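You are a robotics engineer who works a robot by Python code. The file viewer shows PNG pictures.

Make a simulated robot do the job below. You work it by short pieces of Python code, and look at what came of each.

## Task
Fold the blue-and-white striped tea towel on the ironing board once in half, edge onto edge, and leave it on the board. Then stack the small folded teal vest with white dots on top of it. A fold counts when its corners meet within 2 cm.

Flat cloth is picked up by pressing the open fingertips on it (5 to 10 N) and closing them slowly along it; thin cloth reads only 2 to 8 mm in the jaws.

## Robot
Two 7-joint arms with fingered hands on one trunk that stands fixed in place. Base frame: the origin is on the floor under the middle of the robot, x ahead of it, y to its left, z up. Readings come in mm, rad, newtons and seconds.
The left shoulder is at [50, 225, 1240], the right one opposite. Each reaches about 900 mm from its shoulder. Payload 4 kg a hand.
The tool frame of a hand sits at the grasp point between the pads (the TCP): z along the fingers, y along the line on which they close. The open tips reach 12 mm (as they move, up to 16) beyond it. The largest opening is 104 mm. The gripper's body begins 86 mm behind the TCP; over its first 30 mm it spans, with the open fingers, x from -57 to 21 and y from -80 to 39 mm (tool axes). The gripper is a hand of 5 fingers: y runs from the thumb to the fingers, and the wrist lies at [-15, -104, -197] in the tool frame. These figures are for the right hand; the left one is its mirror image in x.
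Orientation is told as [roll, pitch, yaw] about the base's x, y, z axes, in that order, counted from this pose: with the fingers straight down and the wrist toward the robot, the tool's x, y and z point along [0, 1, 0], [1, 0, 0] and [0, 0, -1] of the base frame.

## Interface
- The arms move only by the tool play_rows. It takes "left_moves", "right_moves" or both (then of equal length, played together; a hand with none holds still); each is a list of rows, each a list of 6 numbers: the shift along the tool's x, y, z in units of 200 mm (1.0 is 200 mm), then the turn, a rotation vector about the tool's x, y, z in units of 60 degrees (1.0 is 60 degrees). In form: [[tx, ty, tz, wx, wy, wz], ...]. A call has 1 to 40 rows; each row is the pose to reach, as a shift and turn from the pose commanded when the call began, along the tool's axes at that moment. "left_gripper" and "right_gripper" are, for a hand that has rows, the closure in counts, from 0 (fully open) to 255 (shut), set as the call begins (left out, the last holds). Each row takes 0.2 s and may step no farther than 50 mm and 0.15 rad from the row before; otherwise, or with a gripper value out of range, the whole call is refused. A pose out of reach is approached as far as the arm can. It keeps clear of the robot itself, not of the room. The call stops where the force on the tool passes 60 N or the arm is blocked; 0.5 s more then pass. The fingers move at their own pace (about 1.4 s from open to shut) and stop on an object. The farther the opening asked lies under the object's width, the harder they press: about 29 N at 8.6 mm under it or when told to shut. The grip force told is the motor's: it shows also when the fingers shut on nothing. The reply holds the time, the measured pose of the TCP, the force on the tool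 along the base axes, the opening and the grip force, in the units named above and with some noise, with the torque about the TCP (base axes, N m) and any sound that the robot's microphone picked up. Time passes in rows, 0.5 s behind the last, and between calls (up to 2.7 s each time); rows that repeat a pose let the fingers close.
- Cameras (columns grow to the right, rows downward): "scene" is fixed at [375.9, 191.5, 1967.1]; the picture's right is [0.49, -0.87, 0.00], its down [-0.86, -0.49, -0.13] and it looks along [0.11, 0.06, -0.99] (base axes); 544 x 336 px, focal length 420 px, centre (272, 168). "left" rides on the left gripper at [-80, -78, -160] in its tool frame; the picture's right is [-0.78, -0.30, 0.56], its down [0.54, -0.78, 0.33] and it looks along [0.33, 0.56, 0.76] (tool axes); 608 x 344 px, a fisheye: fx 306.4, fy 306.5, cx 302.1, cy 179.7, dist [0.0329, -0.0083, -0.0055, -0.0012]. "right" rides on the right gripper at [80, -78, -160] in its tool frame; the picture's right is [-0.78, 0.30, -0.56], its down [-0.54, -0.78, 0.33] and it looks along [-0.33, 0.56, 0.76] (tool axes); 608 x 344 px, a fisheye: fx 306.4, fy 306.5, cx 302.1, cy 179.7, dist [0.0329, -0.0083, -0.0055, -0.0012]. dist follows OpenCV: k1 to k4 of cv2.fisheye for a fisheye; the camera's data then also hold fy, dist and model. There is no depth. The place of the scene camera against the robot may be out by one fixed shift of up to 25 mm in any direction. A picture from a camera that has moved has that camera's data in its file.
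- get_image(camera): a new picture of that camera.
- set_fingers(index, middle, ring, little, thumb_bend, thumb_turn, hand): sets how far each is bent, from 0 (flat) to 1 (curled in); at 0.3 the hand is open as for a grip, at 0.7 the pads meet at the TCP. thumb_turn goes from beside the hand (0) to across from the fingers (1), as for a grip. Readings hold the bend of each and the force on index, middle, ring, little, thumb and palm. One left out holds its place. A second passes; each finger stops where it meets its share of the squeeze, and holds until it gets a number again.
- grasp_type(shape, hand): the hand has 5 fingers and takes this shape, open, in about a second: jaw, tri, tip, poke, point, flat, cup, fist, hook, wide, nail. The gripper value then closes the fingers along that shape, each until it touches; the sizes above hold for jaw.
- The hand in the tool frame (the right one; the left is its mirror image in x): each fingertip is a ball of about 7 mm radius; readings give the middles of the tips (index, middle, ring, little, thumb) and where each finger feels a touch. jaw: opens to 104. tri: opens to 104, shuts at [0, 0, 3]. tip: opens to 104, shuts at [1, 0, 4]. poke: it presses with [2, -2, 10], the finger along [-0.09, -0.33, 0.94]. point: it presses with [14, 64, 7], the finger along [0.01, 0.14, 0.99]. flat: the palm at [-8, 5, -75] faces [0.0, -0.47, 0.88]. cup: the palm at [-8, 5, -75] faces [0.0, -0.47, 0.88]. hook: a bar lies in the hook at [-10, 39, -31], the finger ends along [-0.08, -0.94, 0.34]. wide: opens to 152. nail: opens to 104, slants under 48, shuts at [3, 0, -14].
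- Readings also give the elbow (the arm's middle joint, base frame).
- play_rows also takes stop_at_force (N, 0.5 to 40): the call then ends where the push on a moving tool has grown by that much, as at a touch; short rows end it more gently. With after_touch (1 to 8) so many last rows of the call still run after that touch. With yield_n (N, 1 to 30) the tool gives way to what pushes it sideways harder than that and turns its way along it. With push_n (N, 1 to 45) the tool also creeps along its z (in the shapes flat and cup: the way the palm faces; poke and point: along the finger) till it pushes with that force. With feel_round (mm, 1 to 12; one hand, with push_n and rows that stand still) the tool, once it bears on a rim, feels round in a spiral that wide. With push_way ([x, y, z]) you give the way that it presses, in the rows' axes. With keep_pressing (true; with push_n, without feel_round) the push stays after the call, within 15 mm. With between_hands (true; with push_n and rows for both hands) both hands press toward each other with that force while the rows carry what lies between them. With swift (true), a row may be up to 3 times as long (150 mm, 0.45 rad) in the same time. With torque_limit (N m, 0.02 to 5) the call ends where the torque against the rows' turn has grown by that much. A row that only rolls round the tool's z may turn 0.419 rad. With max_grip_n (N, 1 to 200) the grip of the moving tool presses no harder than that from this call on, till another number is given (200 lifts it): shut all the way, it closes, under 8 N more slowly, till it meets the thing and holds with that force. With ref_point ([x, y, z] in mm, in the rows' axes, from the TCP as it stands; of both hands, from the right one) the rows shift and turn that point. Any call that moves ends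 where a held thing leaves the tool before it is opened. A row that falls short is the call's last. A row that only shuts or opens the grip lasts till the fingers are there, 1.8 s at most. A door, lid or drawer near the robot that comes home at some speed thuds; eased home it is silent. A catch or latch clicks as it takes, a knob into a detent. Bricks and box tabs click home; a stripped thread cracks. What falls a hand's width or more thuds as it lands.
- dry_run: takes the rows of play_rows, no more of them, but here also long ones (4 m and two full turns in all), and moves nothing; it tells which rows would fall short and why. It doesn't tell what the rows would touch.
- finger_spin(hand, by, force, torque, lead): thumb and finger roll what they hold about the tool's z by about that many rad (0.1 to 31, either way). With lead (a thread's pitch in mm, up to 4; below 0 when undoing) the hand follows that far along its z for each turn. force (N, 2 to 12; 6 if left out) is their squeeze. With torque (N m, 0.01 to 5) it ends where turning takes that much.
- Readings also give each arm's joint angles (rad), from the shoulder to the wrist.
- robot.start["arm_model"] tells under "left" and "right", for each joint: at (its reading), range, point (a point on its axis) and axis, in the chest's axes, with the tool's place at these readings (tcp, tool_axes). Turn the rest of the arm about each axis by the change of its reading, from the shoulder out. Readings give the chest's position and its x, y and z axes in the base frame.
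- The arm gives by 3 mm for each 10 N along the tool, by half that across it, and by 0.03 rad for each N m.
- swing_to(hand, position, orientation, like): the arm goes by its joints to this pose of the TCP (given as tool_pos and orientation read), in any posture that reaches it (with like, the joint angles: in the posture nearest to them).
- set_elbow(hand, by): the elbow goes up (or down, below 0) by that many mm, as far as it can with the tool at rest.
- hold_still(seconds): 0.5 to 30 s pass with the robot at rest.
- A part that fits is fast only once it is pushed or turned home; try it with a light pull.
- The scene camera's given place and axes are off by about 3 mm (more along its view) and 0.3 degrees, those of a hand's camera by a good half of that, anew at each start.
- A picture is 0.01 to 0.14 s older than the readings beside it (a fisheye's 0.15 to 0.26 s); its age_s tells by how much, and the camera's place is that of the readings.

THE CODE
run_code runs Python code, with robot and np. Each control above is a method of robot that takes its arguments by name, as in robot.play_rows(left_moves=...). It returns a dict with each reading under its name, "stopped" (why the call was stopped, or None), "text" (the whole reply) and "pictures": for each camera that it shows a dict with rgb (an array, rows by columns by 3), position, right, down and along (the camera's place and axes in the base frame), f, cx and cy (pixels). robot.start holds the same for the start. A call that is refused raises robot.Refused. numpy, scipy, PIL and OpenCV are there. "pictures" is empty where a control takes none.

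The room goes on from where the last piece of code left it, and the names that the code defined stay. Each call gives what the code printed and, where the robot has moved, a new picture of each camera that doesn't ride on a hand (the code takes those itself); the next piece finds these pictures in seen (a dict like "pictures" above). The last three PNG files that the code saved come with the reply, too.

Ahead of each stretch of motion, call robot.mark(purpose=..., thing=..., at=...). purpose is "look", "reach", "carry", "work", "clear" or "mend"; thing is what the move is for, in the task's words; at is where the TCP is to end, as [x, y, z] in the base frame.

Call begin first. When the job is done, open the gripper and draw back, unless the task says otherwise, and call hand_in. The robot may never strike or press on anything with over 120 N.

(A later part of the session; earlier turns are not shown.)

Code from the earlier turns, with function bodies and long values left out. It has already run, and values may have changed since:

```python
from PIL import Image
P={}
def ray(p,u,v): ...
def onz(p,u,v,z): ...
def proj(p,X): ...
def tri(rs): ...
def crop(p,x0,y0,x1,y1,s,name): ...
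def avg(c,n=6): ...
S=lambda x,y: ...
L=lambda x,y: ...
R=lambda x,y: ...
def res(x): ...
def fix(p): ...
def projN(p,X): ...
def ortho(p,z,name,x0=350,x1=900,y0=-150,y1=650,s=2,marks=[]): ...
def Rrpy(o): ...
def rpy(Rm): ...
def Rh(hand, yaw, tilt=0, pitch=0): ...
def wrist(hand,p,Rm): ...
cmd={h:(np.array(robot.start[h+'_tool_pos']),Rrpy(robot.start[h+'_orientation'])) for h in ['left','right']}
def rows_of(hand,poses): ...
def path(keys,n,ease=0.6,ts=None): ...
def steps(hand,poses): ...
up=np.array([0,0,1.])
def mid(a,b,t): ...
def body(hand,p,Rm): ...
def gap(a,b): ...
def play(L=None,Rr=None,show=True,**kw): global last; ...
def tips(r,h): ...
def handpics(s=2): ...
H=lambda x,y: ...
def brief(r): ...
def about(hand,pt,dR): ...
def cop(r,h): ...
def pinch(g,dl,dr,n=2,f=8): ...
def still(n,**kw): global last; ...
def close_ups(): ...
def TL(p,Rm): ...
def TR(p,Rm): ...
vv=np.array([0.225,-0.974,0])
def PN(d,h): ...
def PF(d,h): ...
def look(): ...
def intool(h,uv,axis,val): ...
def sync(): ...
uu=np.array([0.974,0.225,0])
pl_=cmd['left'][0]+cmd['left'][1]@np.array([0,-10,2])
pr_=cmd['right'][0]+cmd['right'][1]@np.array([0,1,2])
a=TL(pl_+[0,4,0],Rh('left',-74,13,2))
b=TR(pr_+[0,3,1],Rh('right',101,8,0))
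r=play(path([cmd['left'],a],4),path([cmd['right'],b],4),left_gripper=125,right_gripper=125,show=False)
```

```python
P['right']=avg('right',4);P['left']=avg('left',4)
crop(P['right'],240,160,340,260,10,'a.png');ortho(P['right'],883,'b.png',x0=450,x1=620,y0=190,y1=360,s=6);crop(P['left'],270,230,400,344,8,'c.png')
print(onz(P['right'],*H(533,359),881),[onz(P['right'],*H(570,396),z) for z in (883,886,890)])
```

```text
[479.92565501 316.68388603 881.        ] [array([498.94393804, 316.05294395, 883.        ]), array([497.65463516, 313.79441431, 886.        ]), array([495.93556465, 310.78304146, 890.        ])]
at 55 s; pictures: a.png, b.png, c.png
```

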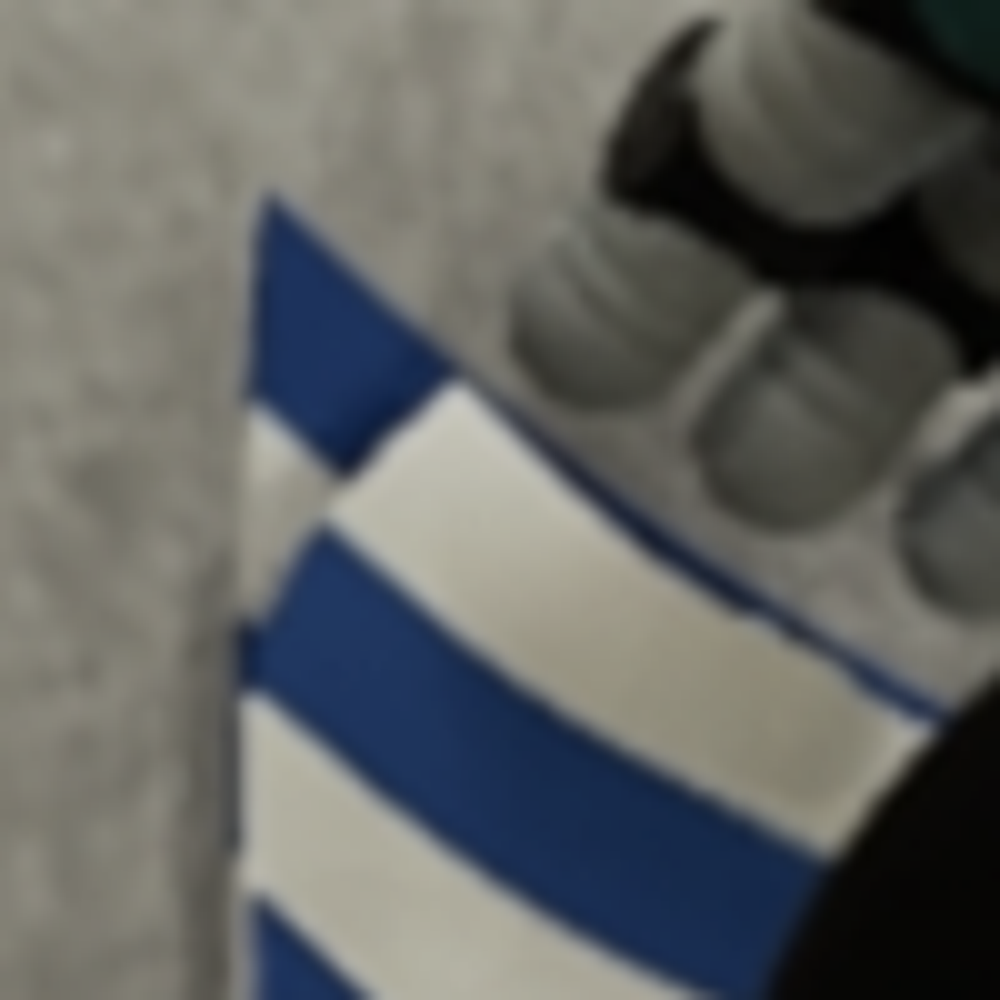

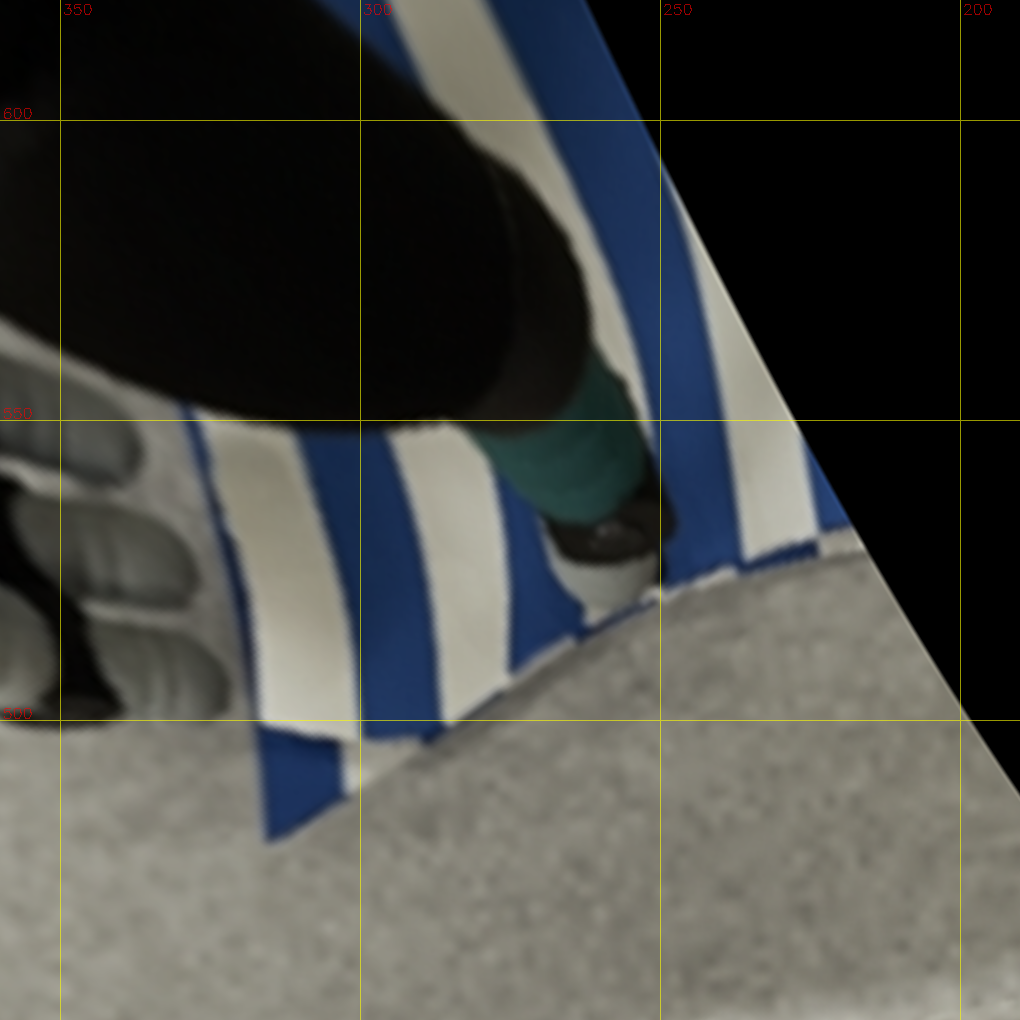

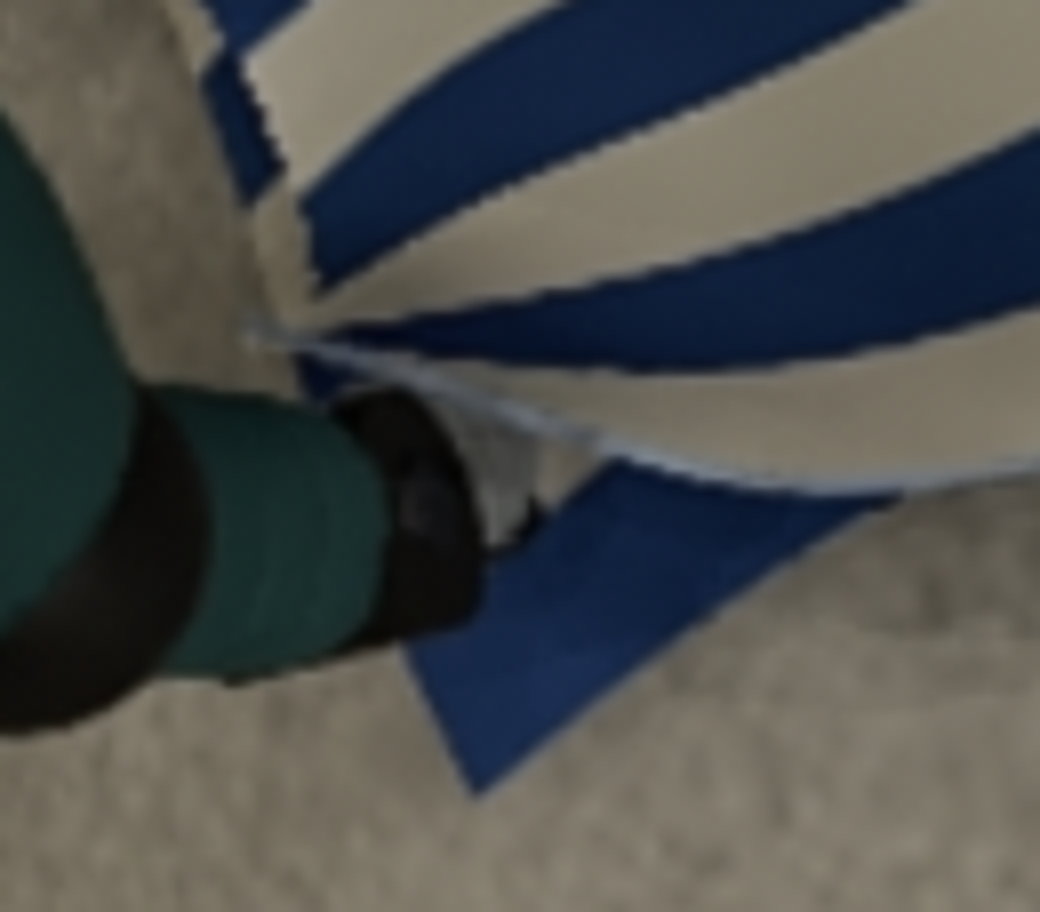

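```python
p0,Rm=cmd['left']
ps=path([cmd['left'],(p0+[-3,16,9],Rm),(p0+[-7,36,18],Rm),(p0+[-9,42,42],Rm)],7)
robot.mark(purpose='clear',thing='striped tea towel (let go of the folded edge)',at=list(ps[-1][0]))
r=play(ps,None,show=False);brief(r);look()
ortho(P['left'],883,'left.png',x0=600,x1=800,y0=220,y1=420,s=5)
```

```text
t 56.9 stopped None
left [701.5, 355.6, 945.5] [0.229, -0.03, -1.298] F [-0.3, 0.7, -0.6] w 52.7 grip 0.1 [0.1, 0.0, 0.0, 0.0, 0.0, 0.0]
right [508.9, 283.5, 904.0] [-0.137, -0.005, 1.759] F [0.3, 0.0, 0.1] w 52.9 grip 0.1 [0.0, 0.1, 0.0, 0.1, 0.0, 0.1]
at 57 s; pictures: scene, right.png, a.png, left.png
```

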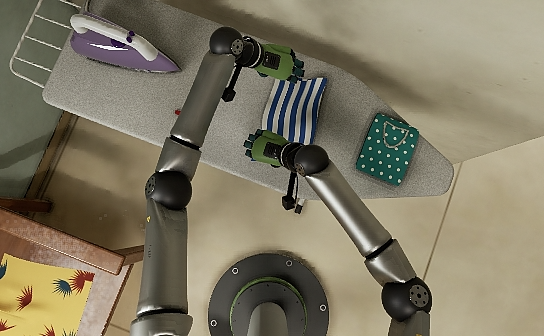

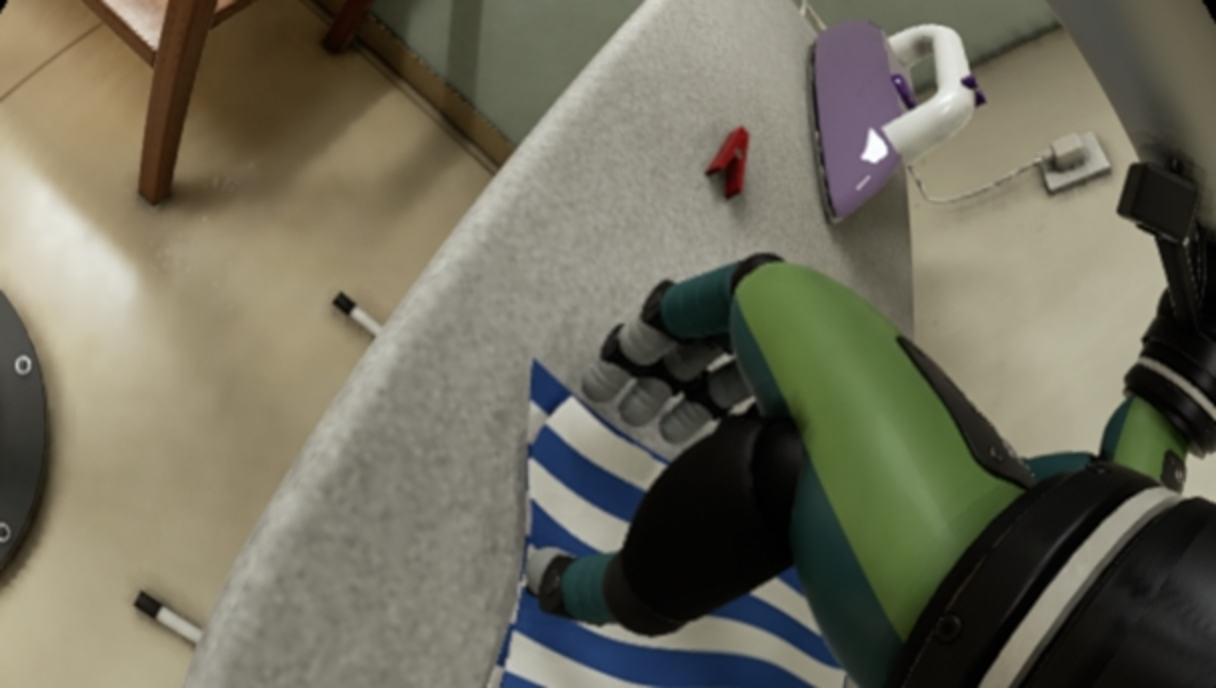

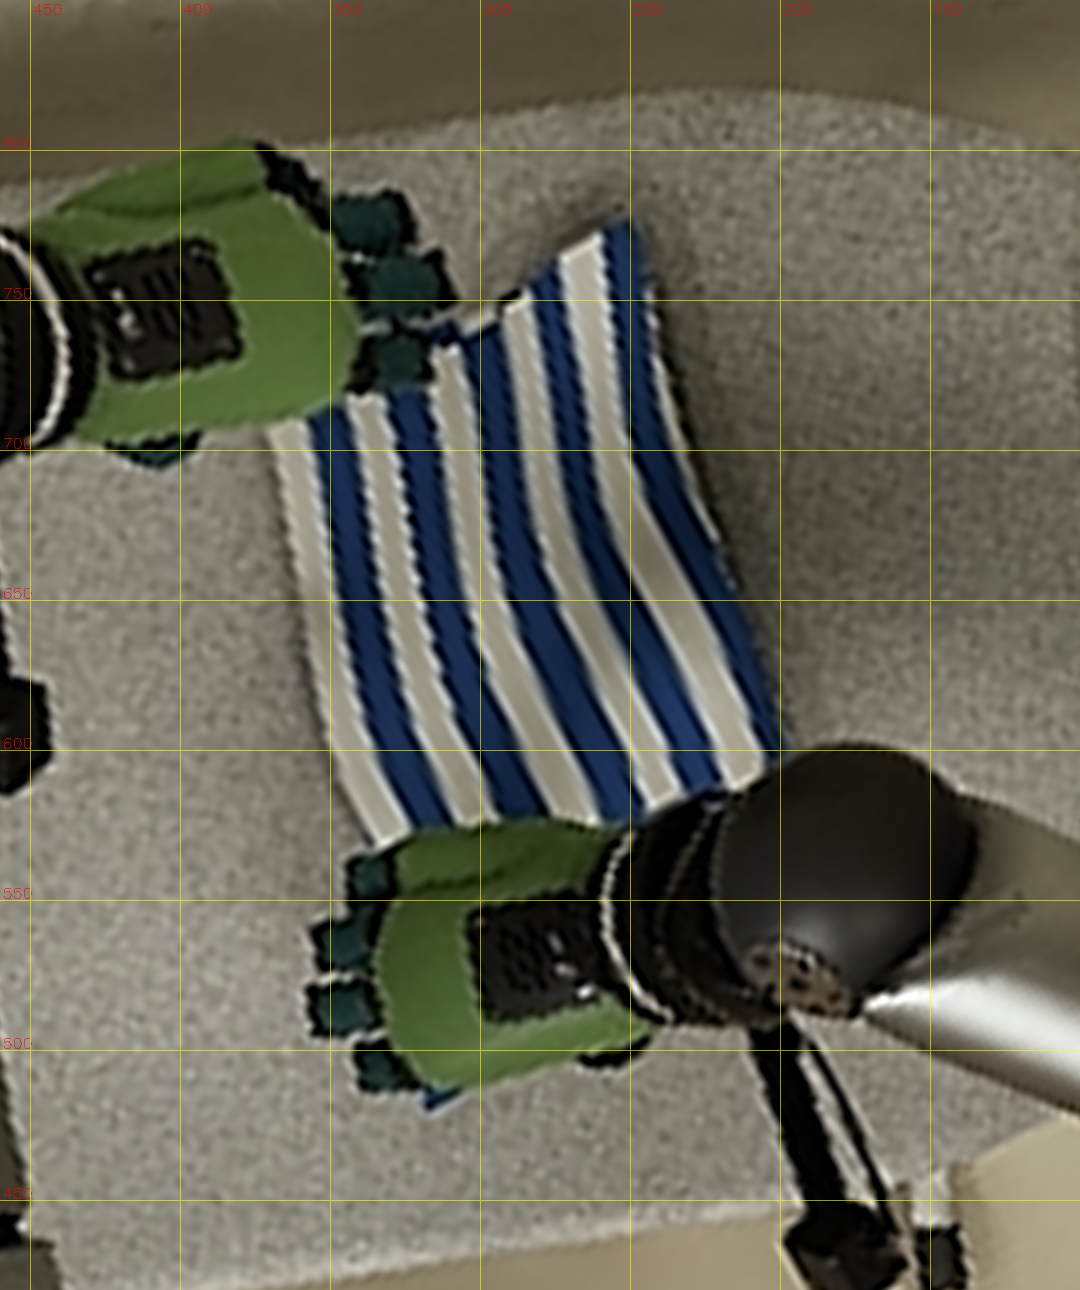

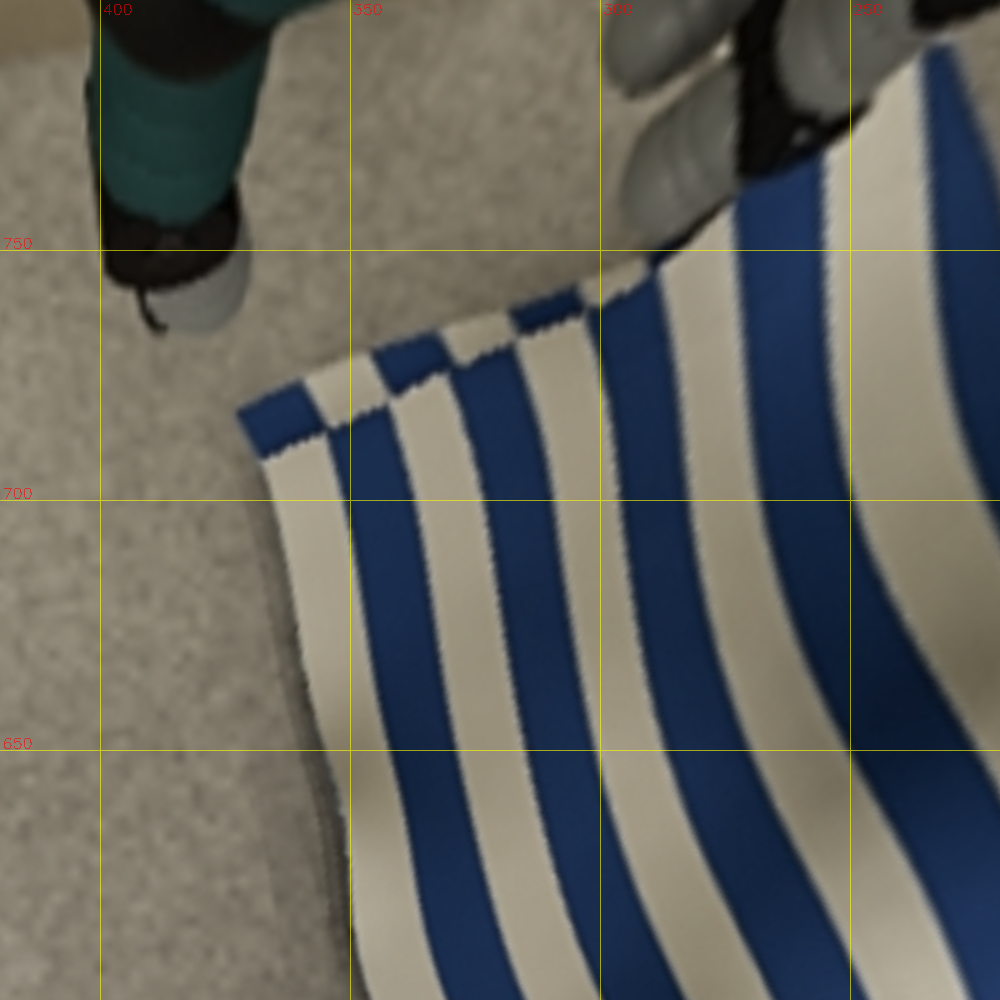

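```python
P['left']=avg('left',8)
Image.fromarray(P['left']['rgb']).resize((1216,688),Image.BICUBIC).save('a.png')
c=proj(P['left'],[722,340,883]);print(c)
x,y=int(c[0]),int(c[1])
im=Image.fromarray(P['left']['rgb']).crop((x-45,y-70,x+55,y+50));im.resize((1000,1200),Image.NEAREST).save('b.png')
P['right']=avg('right',8)
g=P['right']['rgb'][170:250,255:335].astype(float);g=255*(g/255)**0.6
Image.fromarray(g.astype(np.uint8)).resize((1040,1040),Image.BICUBIC).save('c.png')
```

```text
[340.4731364  233.95561203]
at 57 s; pictures: a.png, b.png, c.png
```

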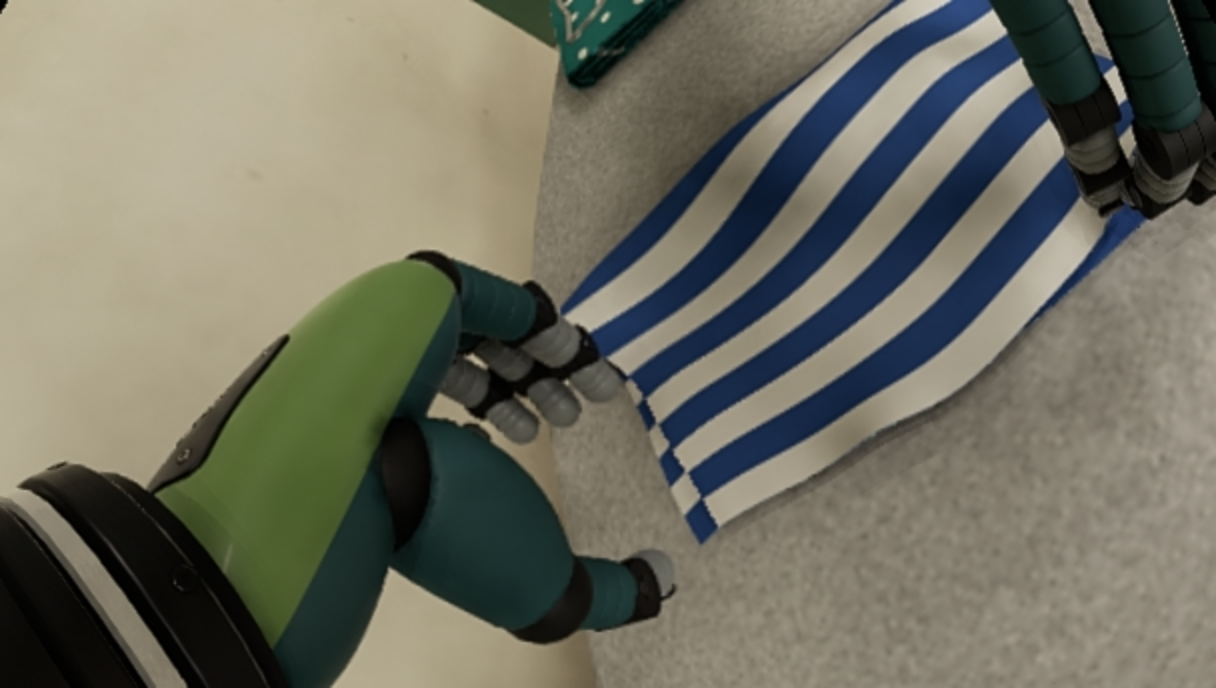

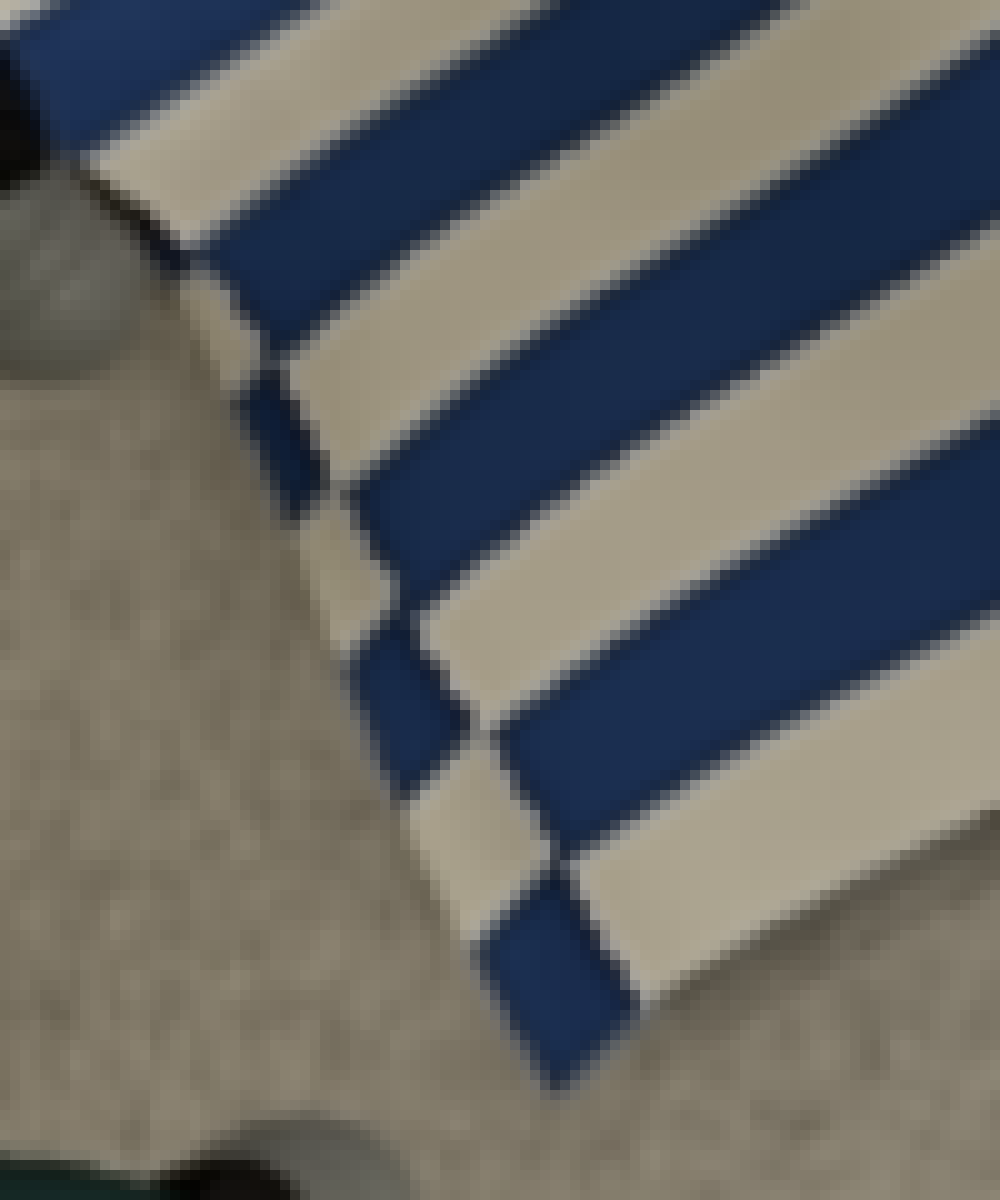

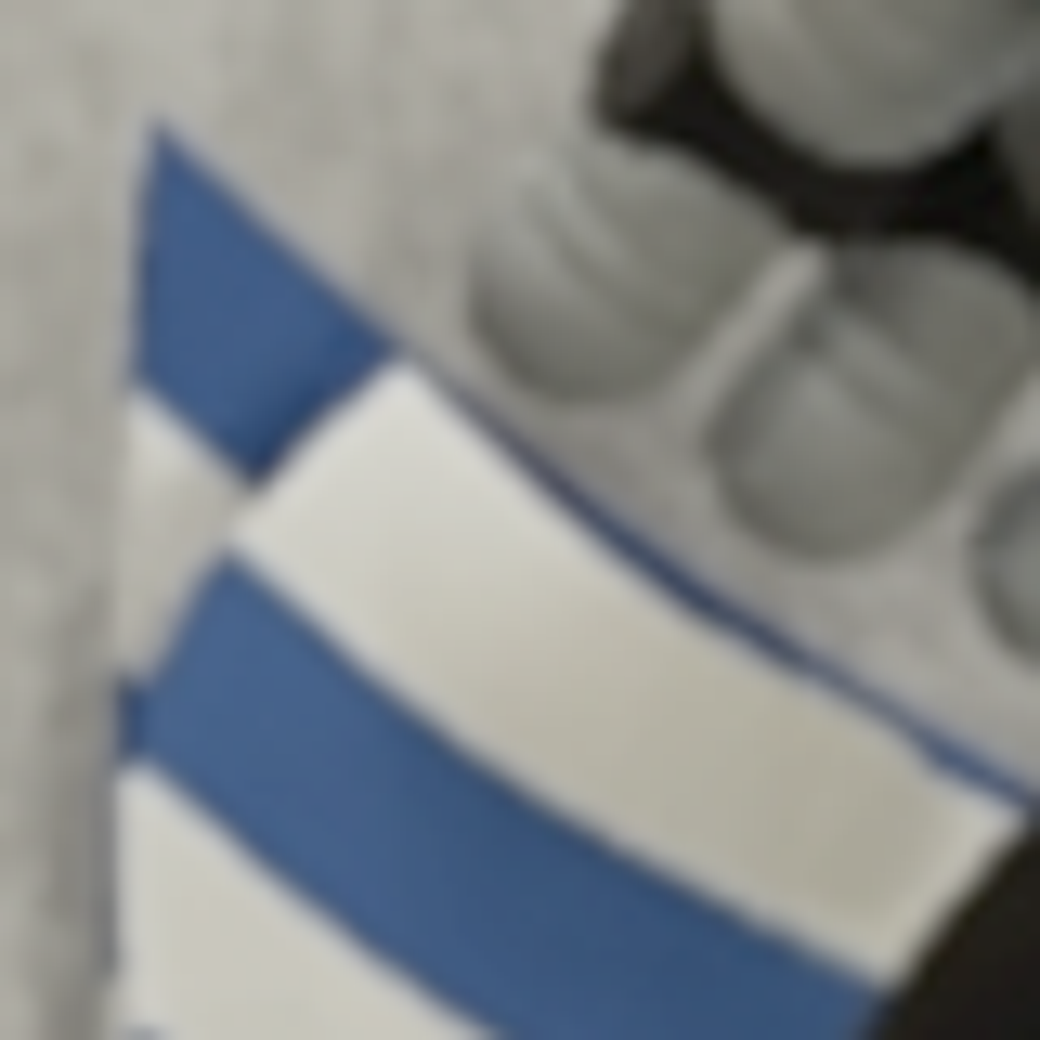

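```python
PR1=P['right']
p0,Rm=cmd['right']
ps=path([cmd['right'],(p0+[-4,-8,30],Rm),(p0+[-14,-70,62],Rh('right',92,6,0))],7)
robot.mark(purpose='clear',thing='striped tea towel (draw back from the fold)',at=list(ps[-1][0]))
r=play(None,ps,show=False);brief(r);look()
for c,n in (('left','b.png'),('right','c.png')):
    P[c]=avg(c,6);u=proj(P[c],[495,305,885]);print(c,u,P[c]['position']);x,y=int(u[0]),int(u[1]);crop(P[c],x-45,y-45,x+45,y+45,11,n);print(x-45,y-45)
```

```text
t 58.8 stopped None
left [701.4, 355.5, 945.1] [0.229, -0.03, -1.298] F [0.7, 1.1, -0.3] w 52.7 grip 0.1 [0.0, 0.0, 0.0, 0.0, 0.1, 0.0]
right [495.2, 214.6, 964.8] [-0.105, -0.003, 1.608] F [0.0, 0.2, -0.7] w 52.9 grip 0.0 [0.0, 0.0, 0.0, 0.0, 0.1, 0.1]
left [597.79016013  65.93880955] [ 566.9  401.4 1079.1]
552 20
right [274.92506831 169.15699792] [ 402.   133.2 1115.4]
229 124
at 59 s; pictures: scene, a.png, b.png, c.png
```

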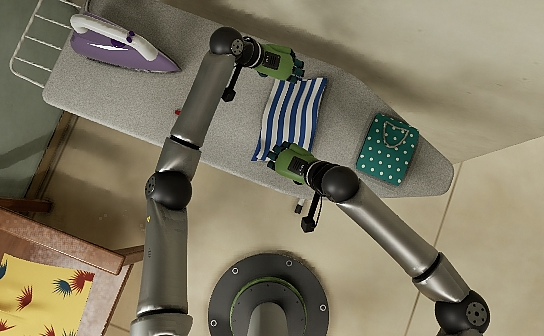

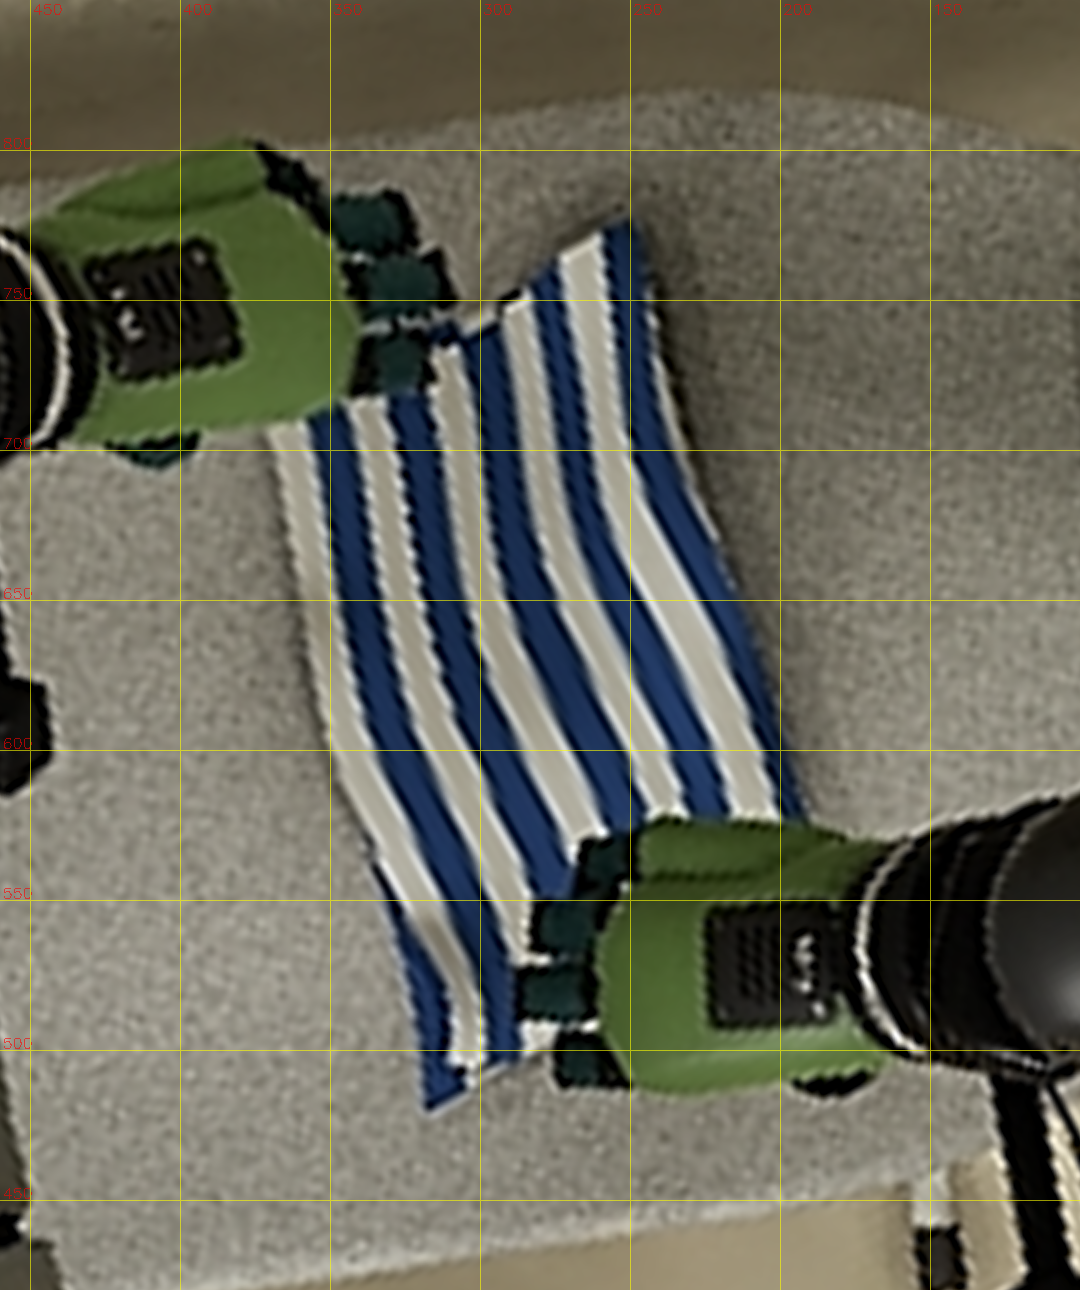

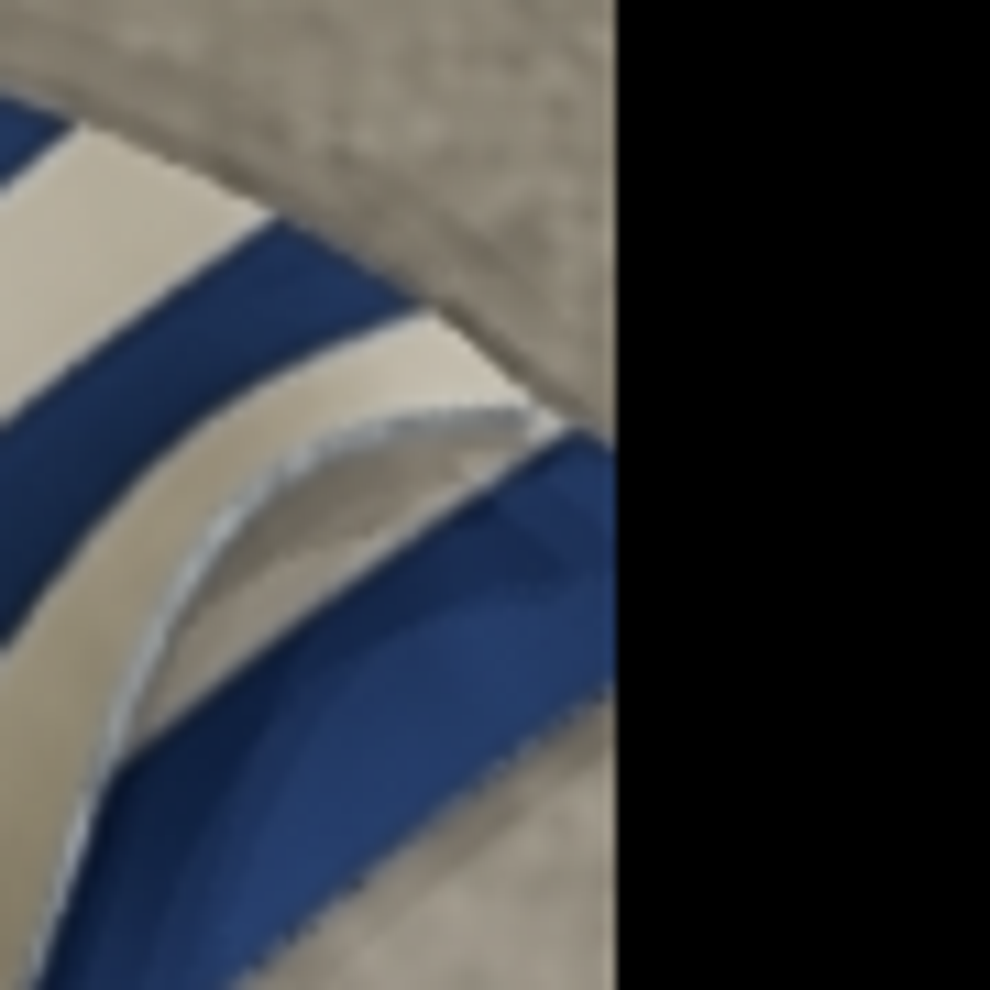

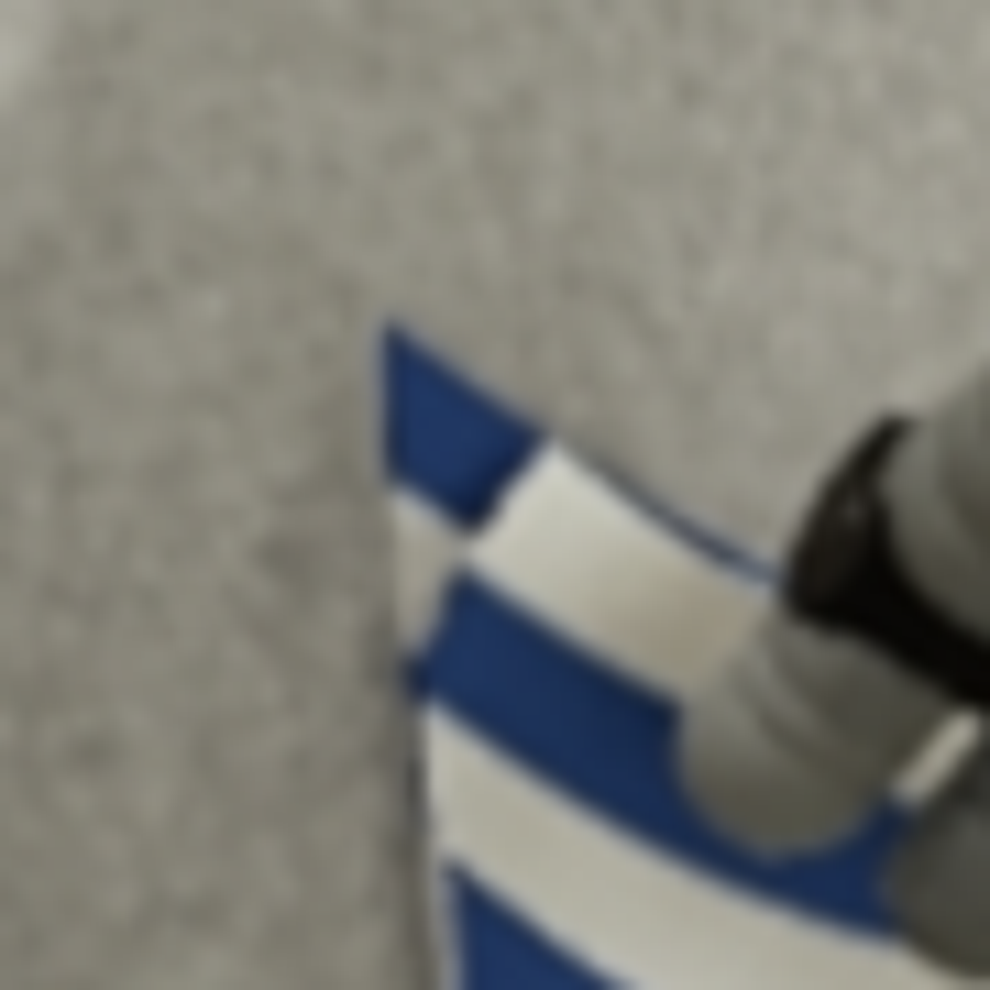

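```python
l=lambda x,y:(552+x/11-.5,20+y/11-.5); rr=lambda x,y:(229+x/11-.5,124+y/11-.5); r1=lambda x,y:(240+x/10-.5,160+y/10-.5)
print('tip',tri([ray(P['left'],*l(535,412)),ray(P['right'],*rr(553,437)),ray(PR1,*r1(457,380))]))
print('W1|B1',tri([ray(P['left'],*l(430,308)),ray(P['right'],*rr(463,555)),ray(PR1,*r1(325,520))]))
print('B1|W2',tri([ray(P['left'],*l(283,215)),ray(P['right'],*rr(428,695)),ray(PR1,*r1(250,692))]))
print('b1|w1 bottom',tri([ray(P['left'],*l(580,428)),ray(P['right'],*rr(392,483)),ray(PR1,*r1(250,400))]))
print('NL',tri([ray(P['right'],*rr(388,315)),ray(PR1,*r1(268,188))]),onz(P['right'],*rr(388,315),881))
# arch: left-camera edge points against the right camera's edge curve
edgeR=np.array([r1(*q) for q in [(457,380),(560,480),(650,555),(750,615),(850,680),(920,730)]])
for q in [(430,415),(330,445),(230,520),(150,650),(100,790),(40,980)]:
    best=None
    for z in np.arange(880,925,.5):
        X=onz(P['left'],*l(*q),z);u=proj(PR1,X)
        e=abs(u[1]-np.interp(u[0],edgeR[:,0],edgeR[:,1]))
        if best is None or e<best[0]: best=(round(e,2),X.round(1))
    print(q,best)
```

```text
tip (array([493.04613395, 306.09222773, 895.52977149]), [0.7, 1.4, 1.1])
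W1|B1 (array([492.8243319 , 294.27868966, 890.01452618]), [0.6, 1.5, 1.2])
B1|W2 (array([496.52815285, 282.5636993 , 887.24581709]), [0.5, 1.2, 1.0])
b1|w1 bottom (array([486.29051292, 301.33186991, 882.53709229]), [0.1, 1.4, 1.4])
NL (array([508.08396502, 386.98725972, 788.54187673]), [0.6, 0.6]) [477.66331434 315.36313854 881.        ]
(430, 415) (np.float64(0.32), array([501. , 304.8, 899. ]))
(330, 445) (np.float64(0.27), array([508.2, 304.6, 901. ]))
(230, 520) (np.float64(0.26), array([516.3, 306. , 901.5]))
(150, 650) (np.float64(0.12), array([524.2, 309.6, 899.5]))
(100, 790) (np.float64(0.26), array([530.3, 313.6, 895.5]))
(40, 980) (np.float64(0.34), array([538. , 319.4, 890. ]))
at 59 s; pictures: none, as the robot has not moved
```

```python
Rp=Rh('right',96,2,0)
ps=path([cmd['right'],((506,275,938),Rp),((509,289,915),Rp),((508,290,897),Rp)],9,ts=[0,.5,.78,1])
robot.mark(purpose='mend',thing='striped tea towel (flatten the raised near corner)',at=[508,290,895])
r=play(None,ps,right_gripper=228,show=False);brief(r);print(tips(r,'right'))
P['left']=avg('left',3);P['right']=avg('right',3)
crop(P['left'],508,0,608,130,8,'a.png');crop(P['right'],230,150,350,290,8,'b.png')
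```

```text
t 61.1 stopped None
left [701.4, 355.5, 945.2] [0.229, -0.03, -1.298] F [-0.1, -0.2, 0.5] w 52.7 grip 0.1 [0.0, 0.0, 0.0, 0.1, 0.0, 0.0]
right [507.6, 287.6, 896.6] [-0.032, -0.007, 1.674] F [0.4, -0.1, 0.0] w 10.4 grip 0.0 [0.0, 0.0, 0.0, 0.1, 0.0, 0.0]
[[500.1 298.9 892.2]
 [516.9 301.8 892.7]
 [534.6 303.9 897.5]
 [548.7 306.3 910.2]
 [509.2 273.4 893.4]]
at 61 s; pictures: scene, a.png, b.png
```

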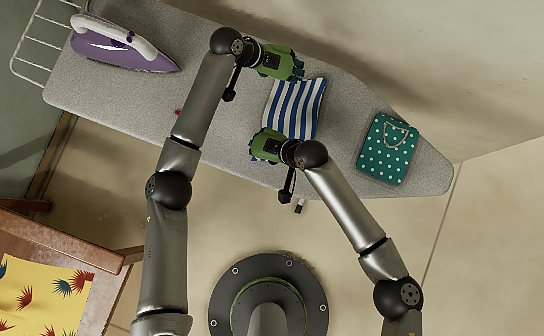

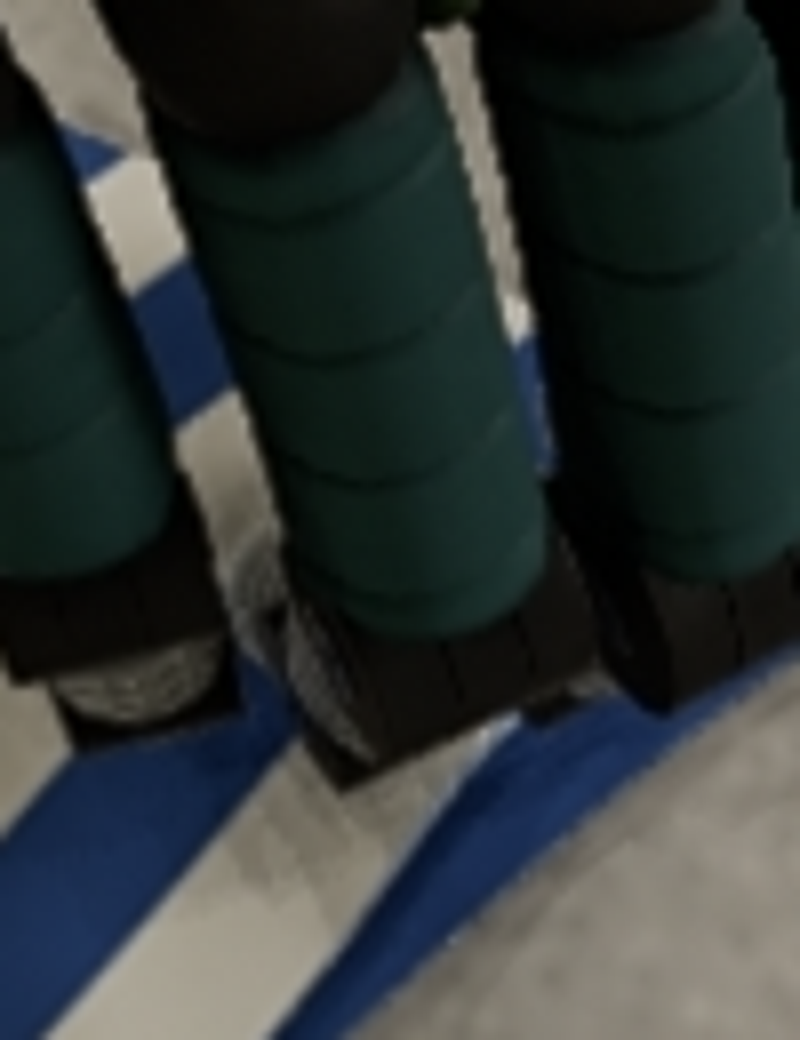

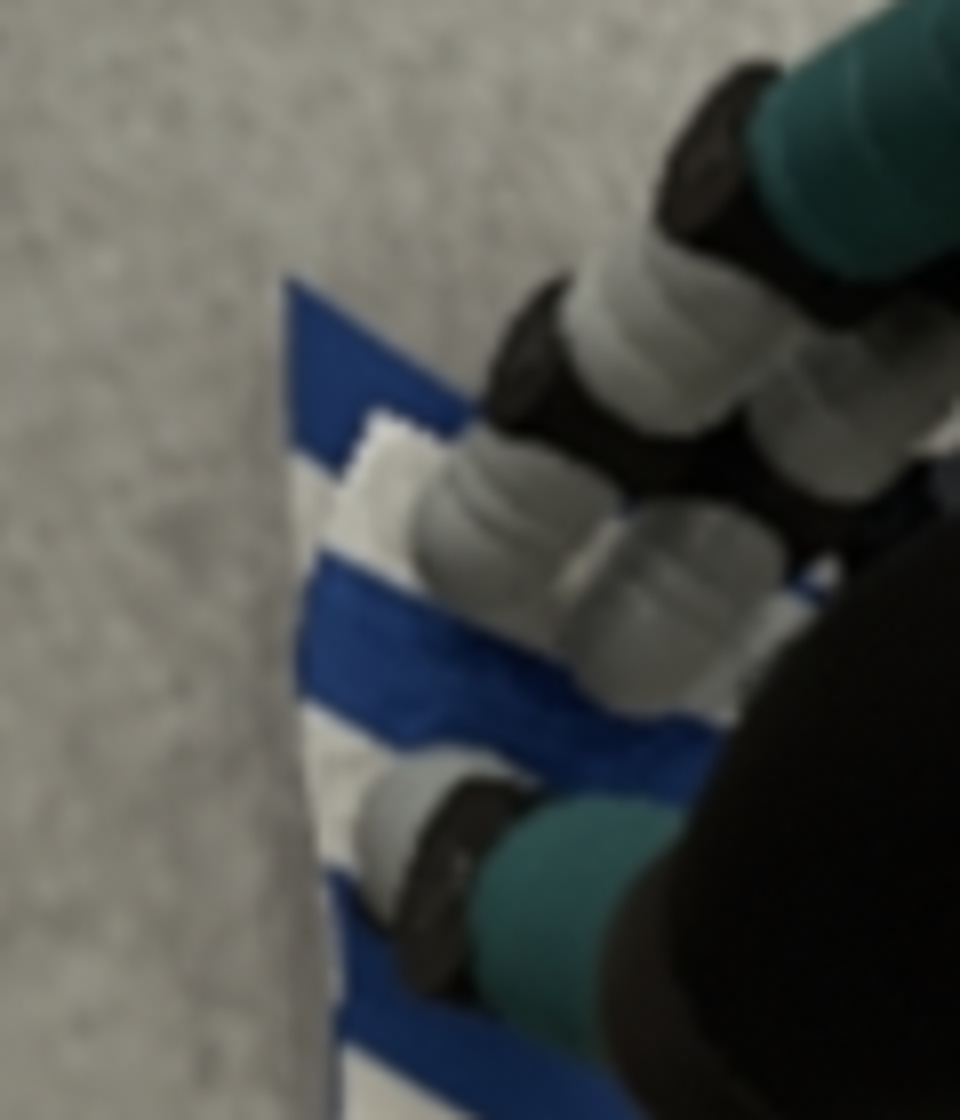

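```python
q=lambda x,y:(230+x/8-.5,150+y/8-.5)
A=onz(P['right'],*q(378,408),884);B=onz(P['right'],*q(287,272),881.5);print(A,B,B-A)
dv=(B-A);dv[2]=0;dv/=np.linalg.norm(dv)
p0,Rm=cmd['right']
ps=[(p0-2*up,Rm),(p0-2.5*up,Rm),(p0-2.5*up+3*dv,Rm),(p0-2.5*up+6*dv,Rm),(p0-2.5*up+9*dv,Rm)]
robot.mark(purpose='mend',thing='striped tea towel (smooth the near corner onto the bottom one)',at=list(ps[-1][0]))
r=play(None,ps,push_n=2,show=False);brief(r);print(tips(r,'right'))
P['right']=avg('right',4);crop(P['right'],230,150,350,290,8,'b.png');ortho(P['right'],883,'a.png',x0=450,x1=620,y0=190,y1=360,s=6)
```

```text
[490.52083124 309.28620608 884.        ] [478.09302709 315.81453488 881.5       ] [-12.42780415   6.52832881  -2.5       ]
t 62.6 stopped None
left [701.4, 355.4, 945.2] [0.229, -0.03, -1.298] F [0.3, 0.3, -0.3] w 52.7 grip 0.0 [0.1, 0.1, 0.0, 0.0, 0.1, 0.1]
right [499.2, 293.6, 893.7] [-0.033, -0.006, 1.672] F [1.5, -2.4, 2.8] w 10.3 grip 0.1 [0.0, 0.0, 0.0, 0.1, 0.0, 0.0]
[[491.8 304.9 889.3]
 [509.2 307.2 889.6]
 [526.2 309.8 894.6]
 [540.3 312.3 907.3]
 [500.7 279.4 890.5]]
at 63 s; pictures: scene, b.png, a.png
```

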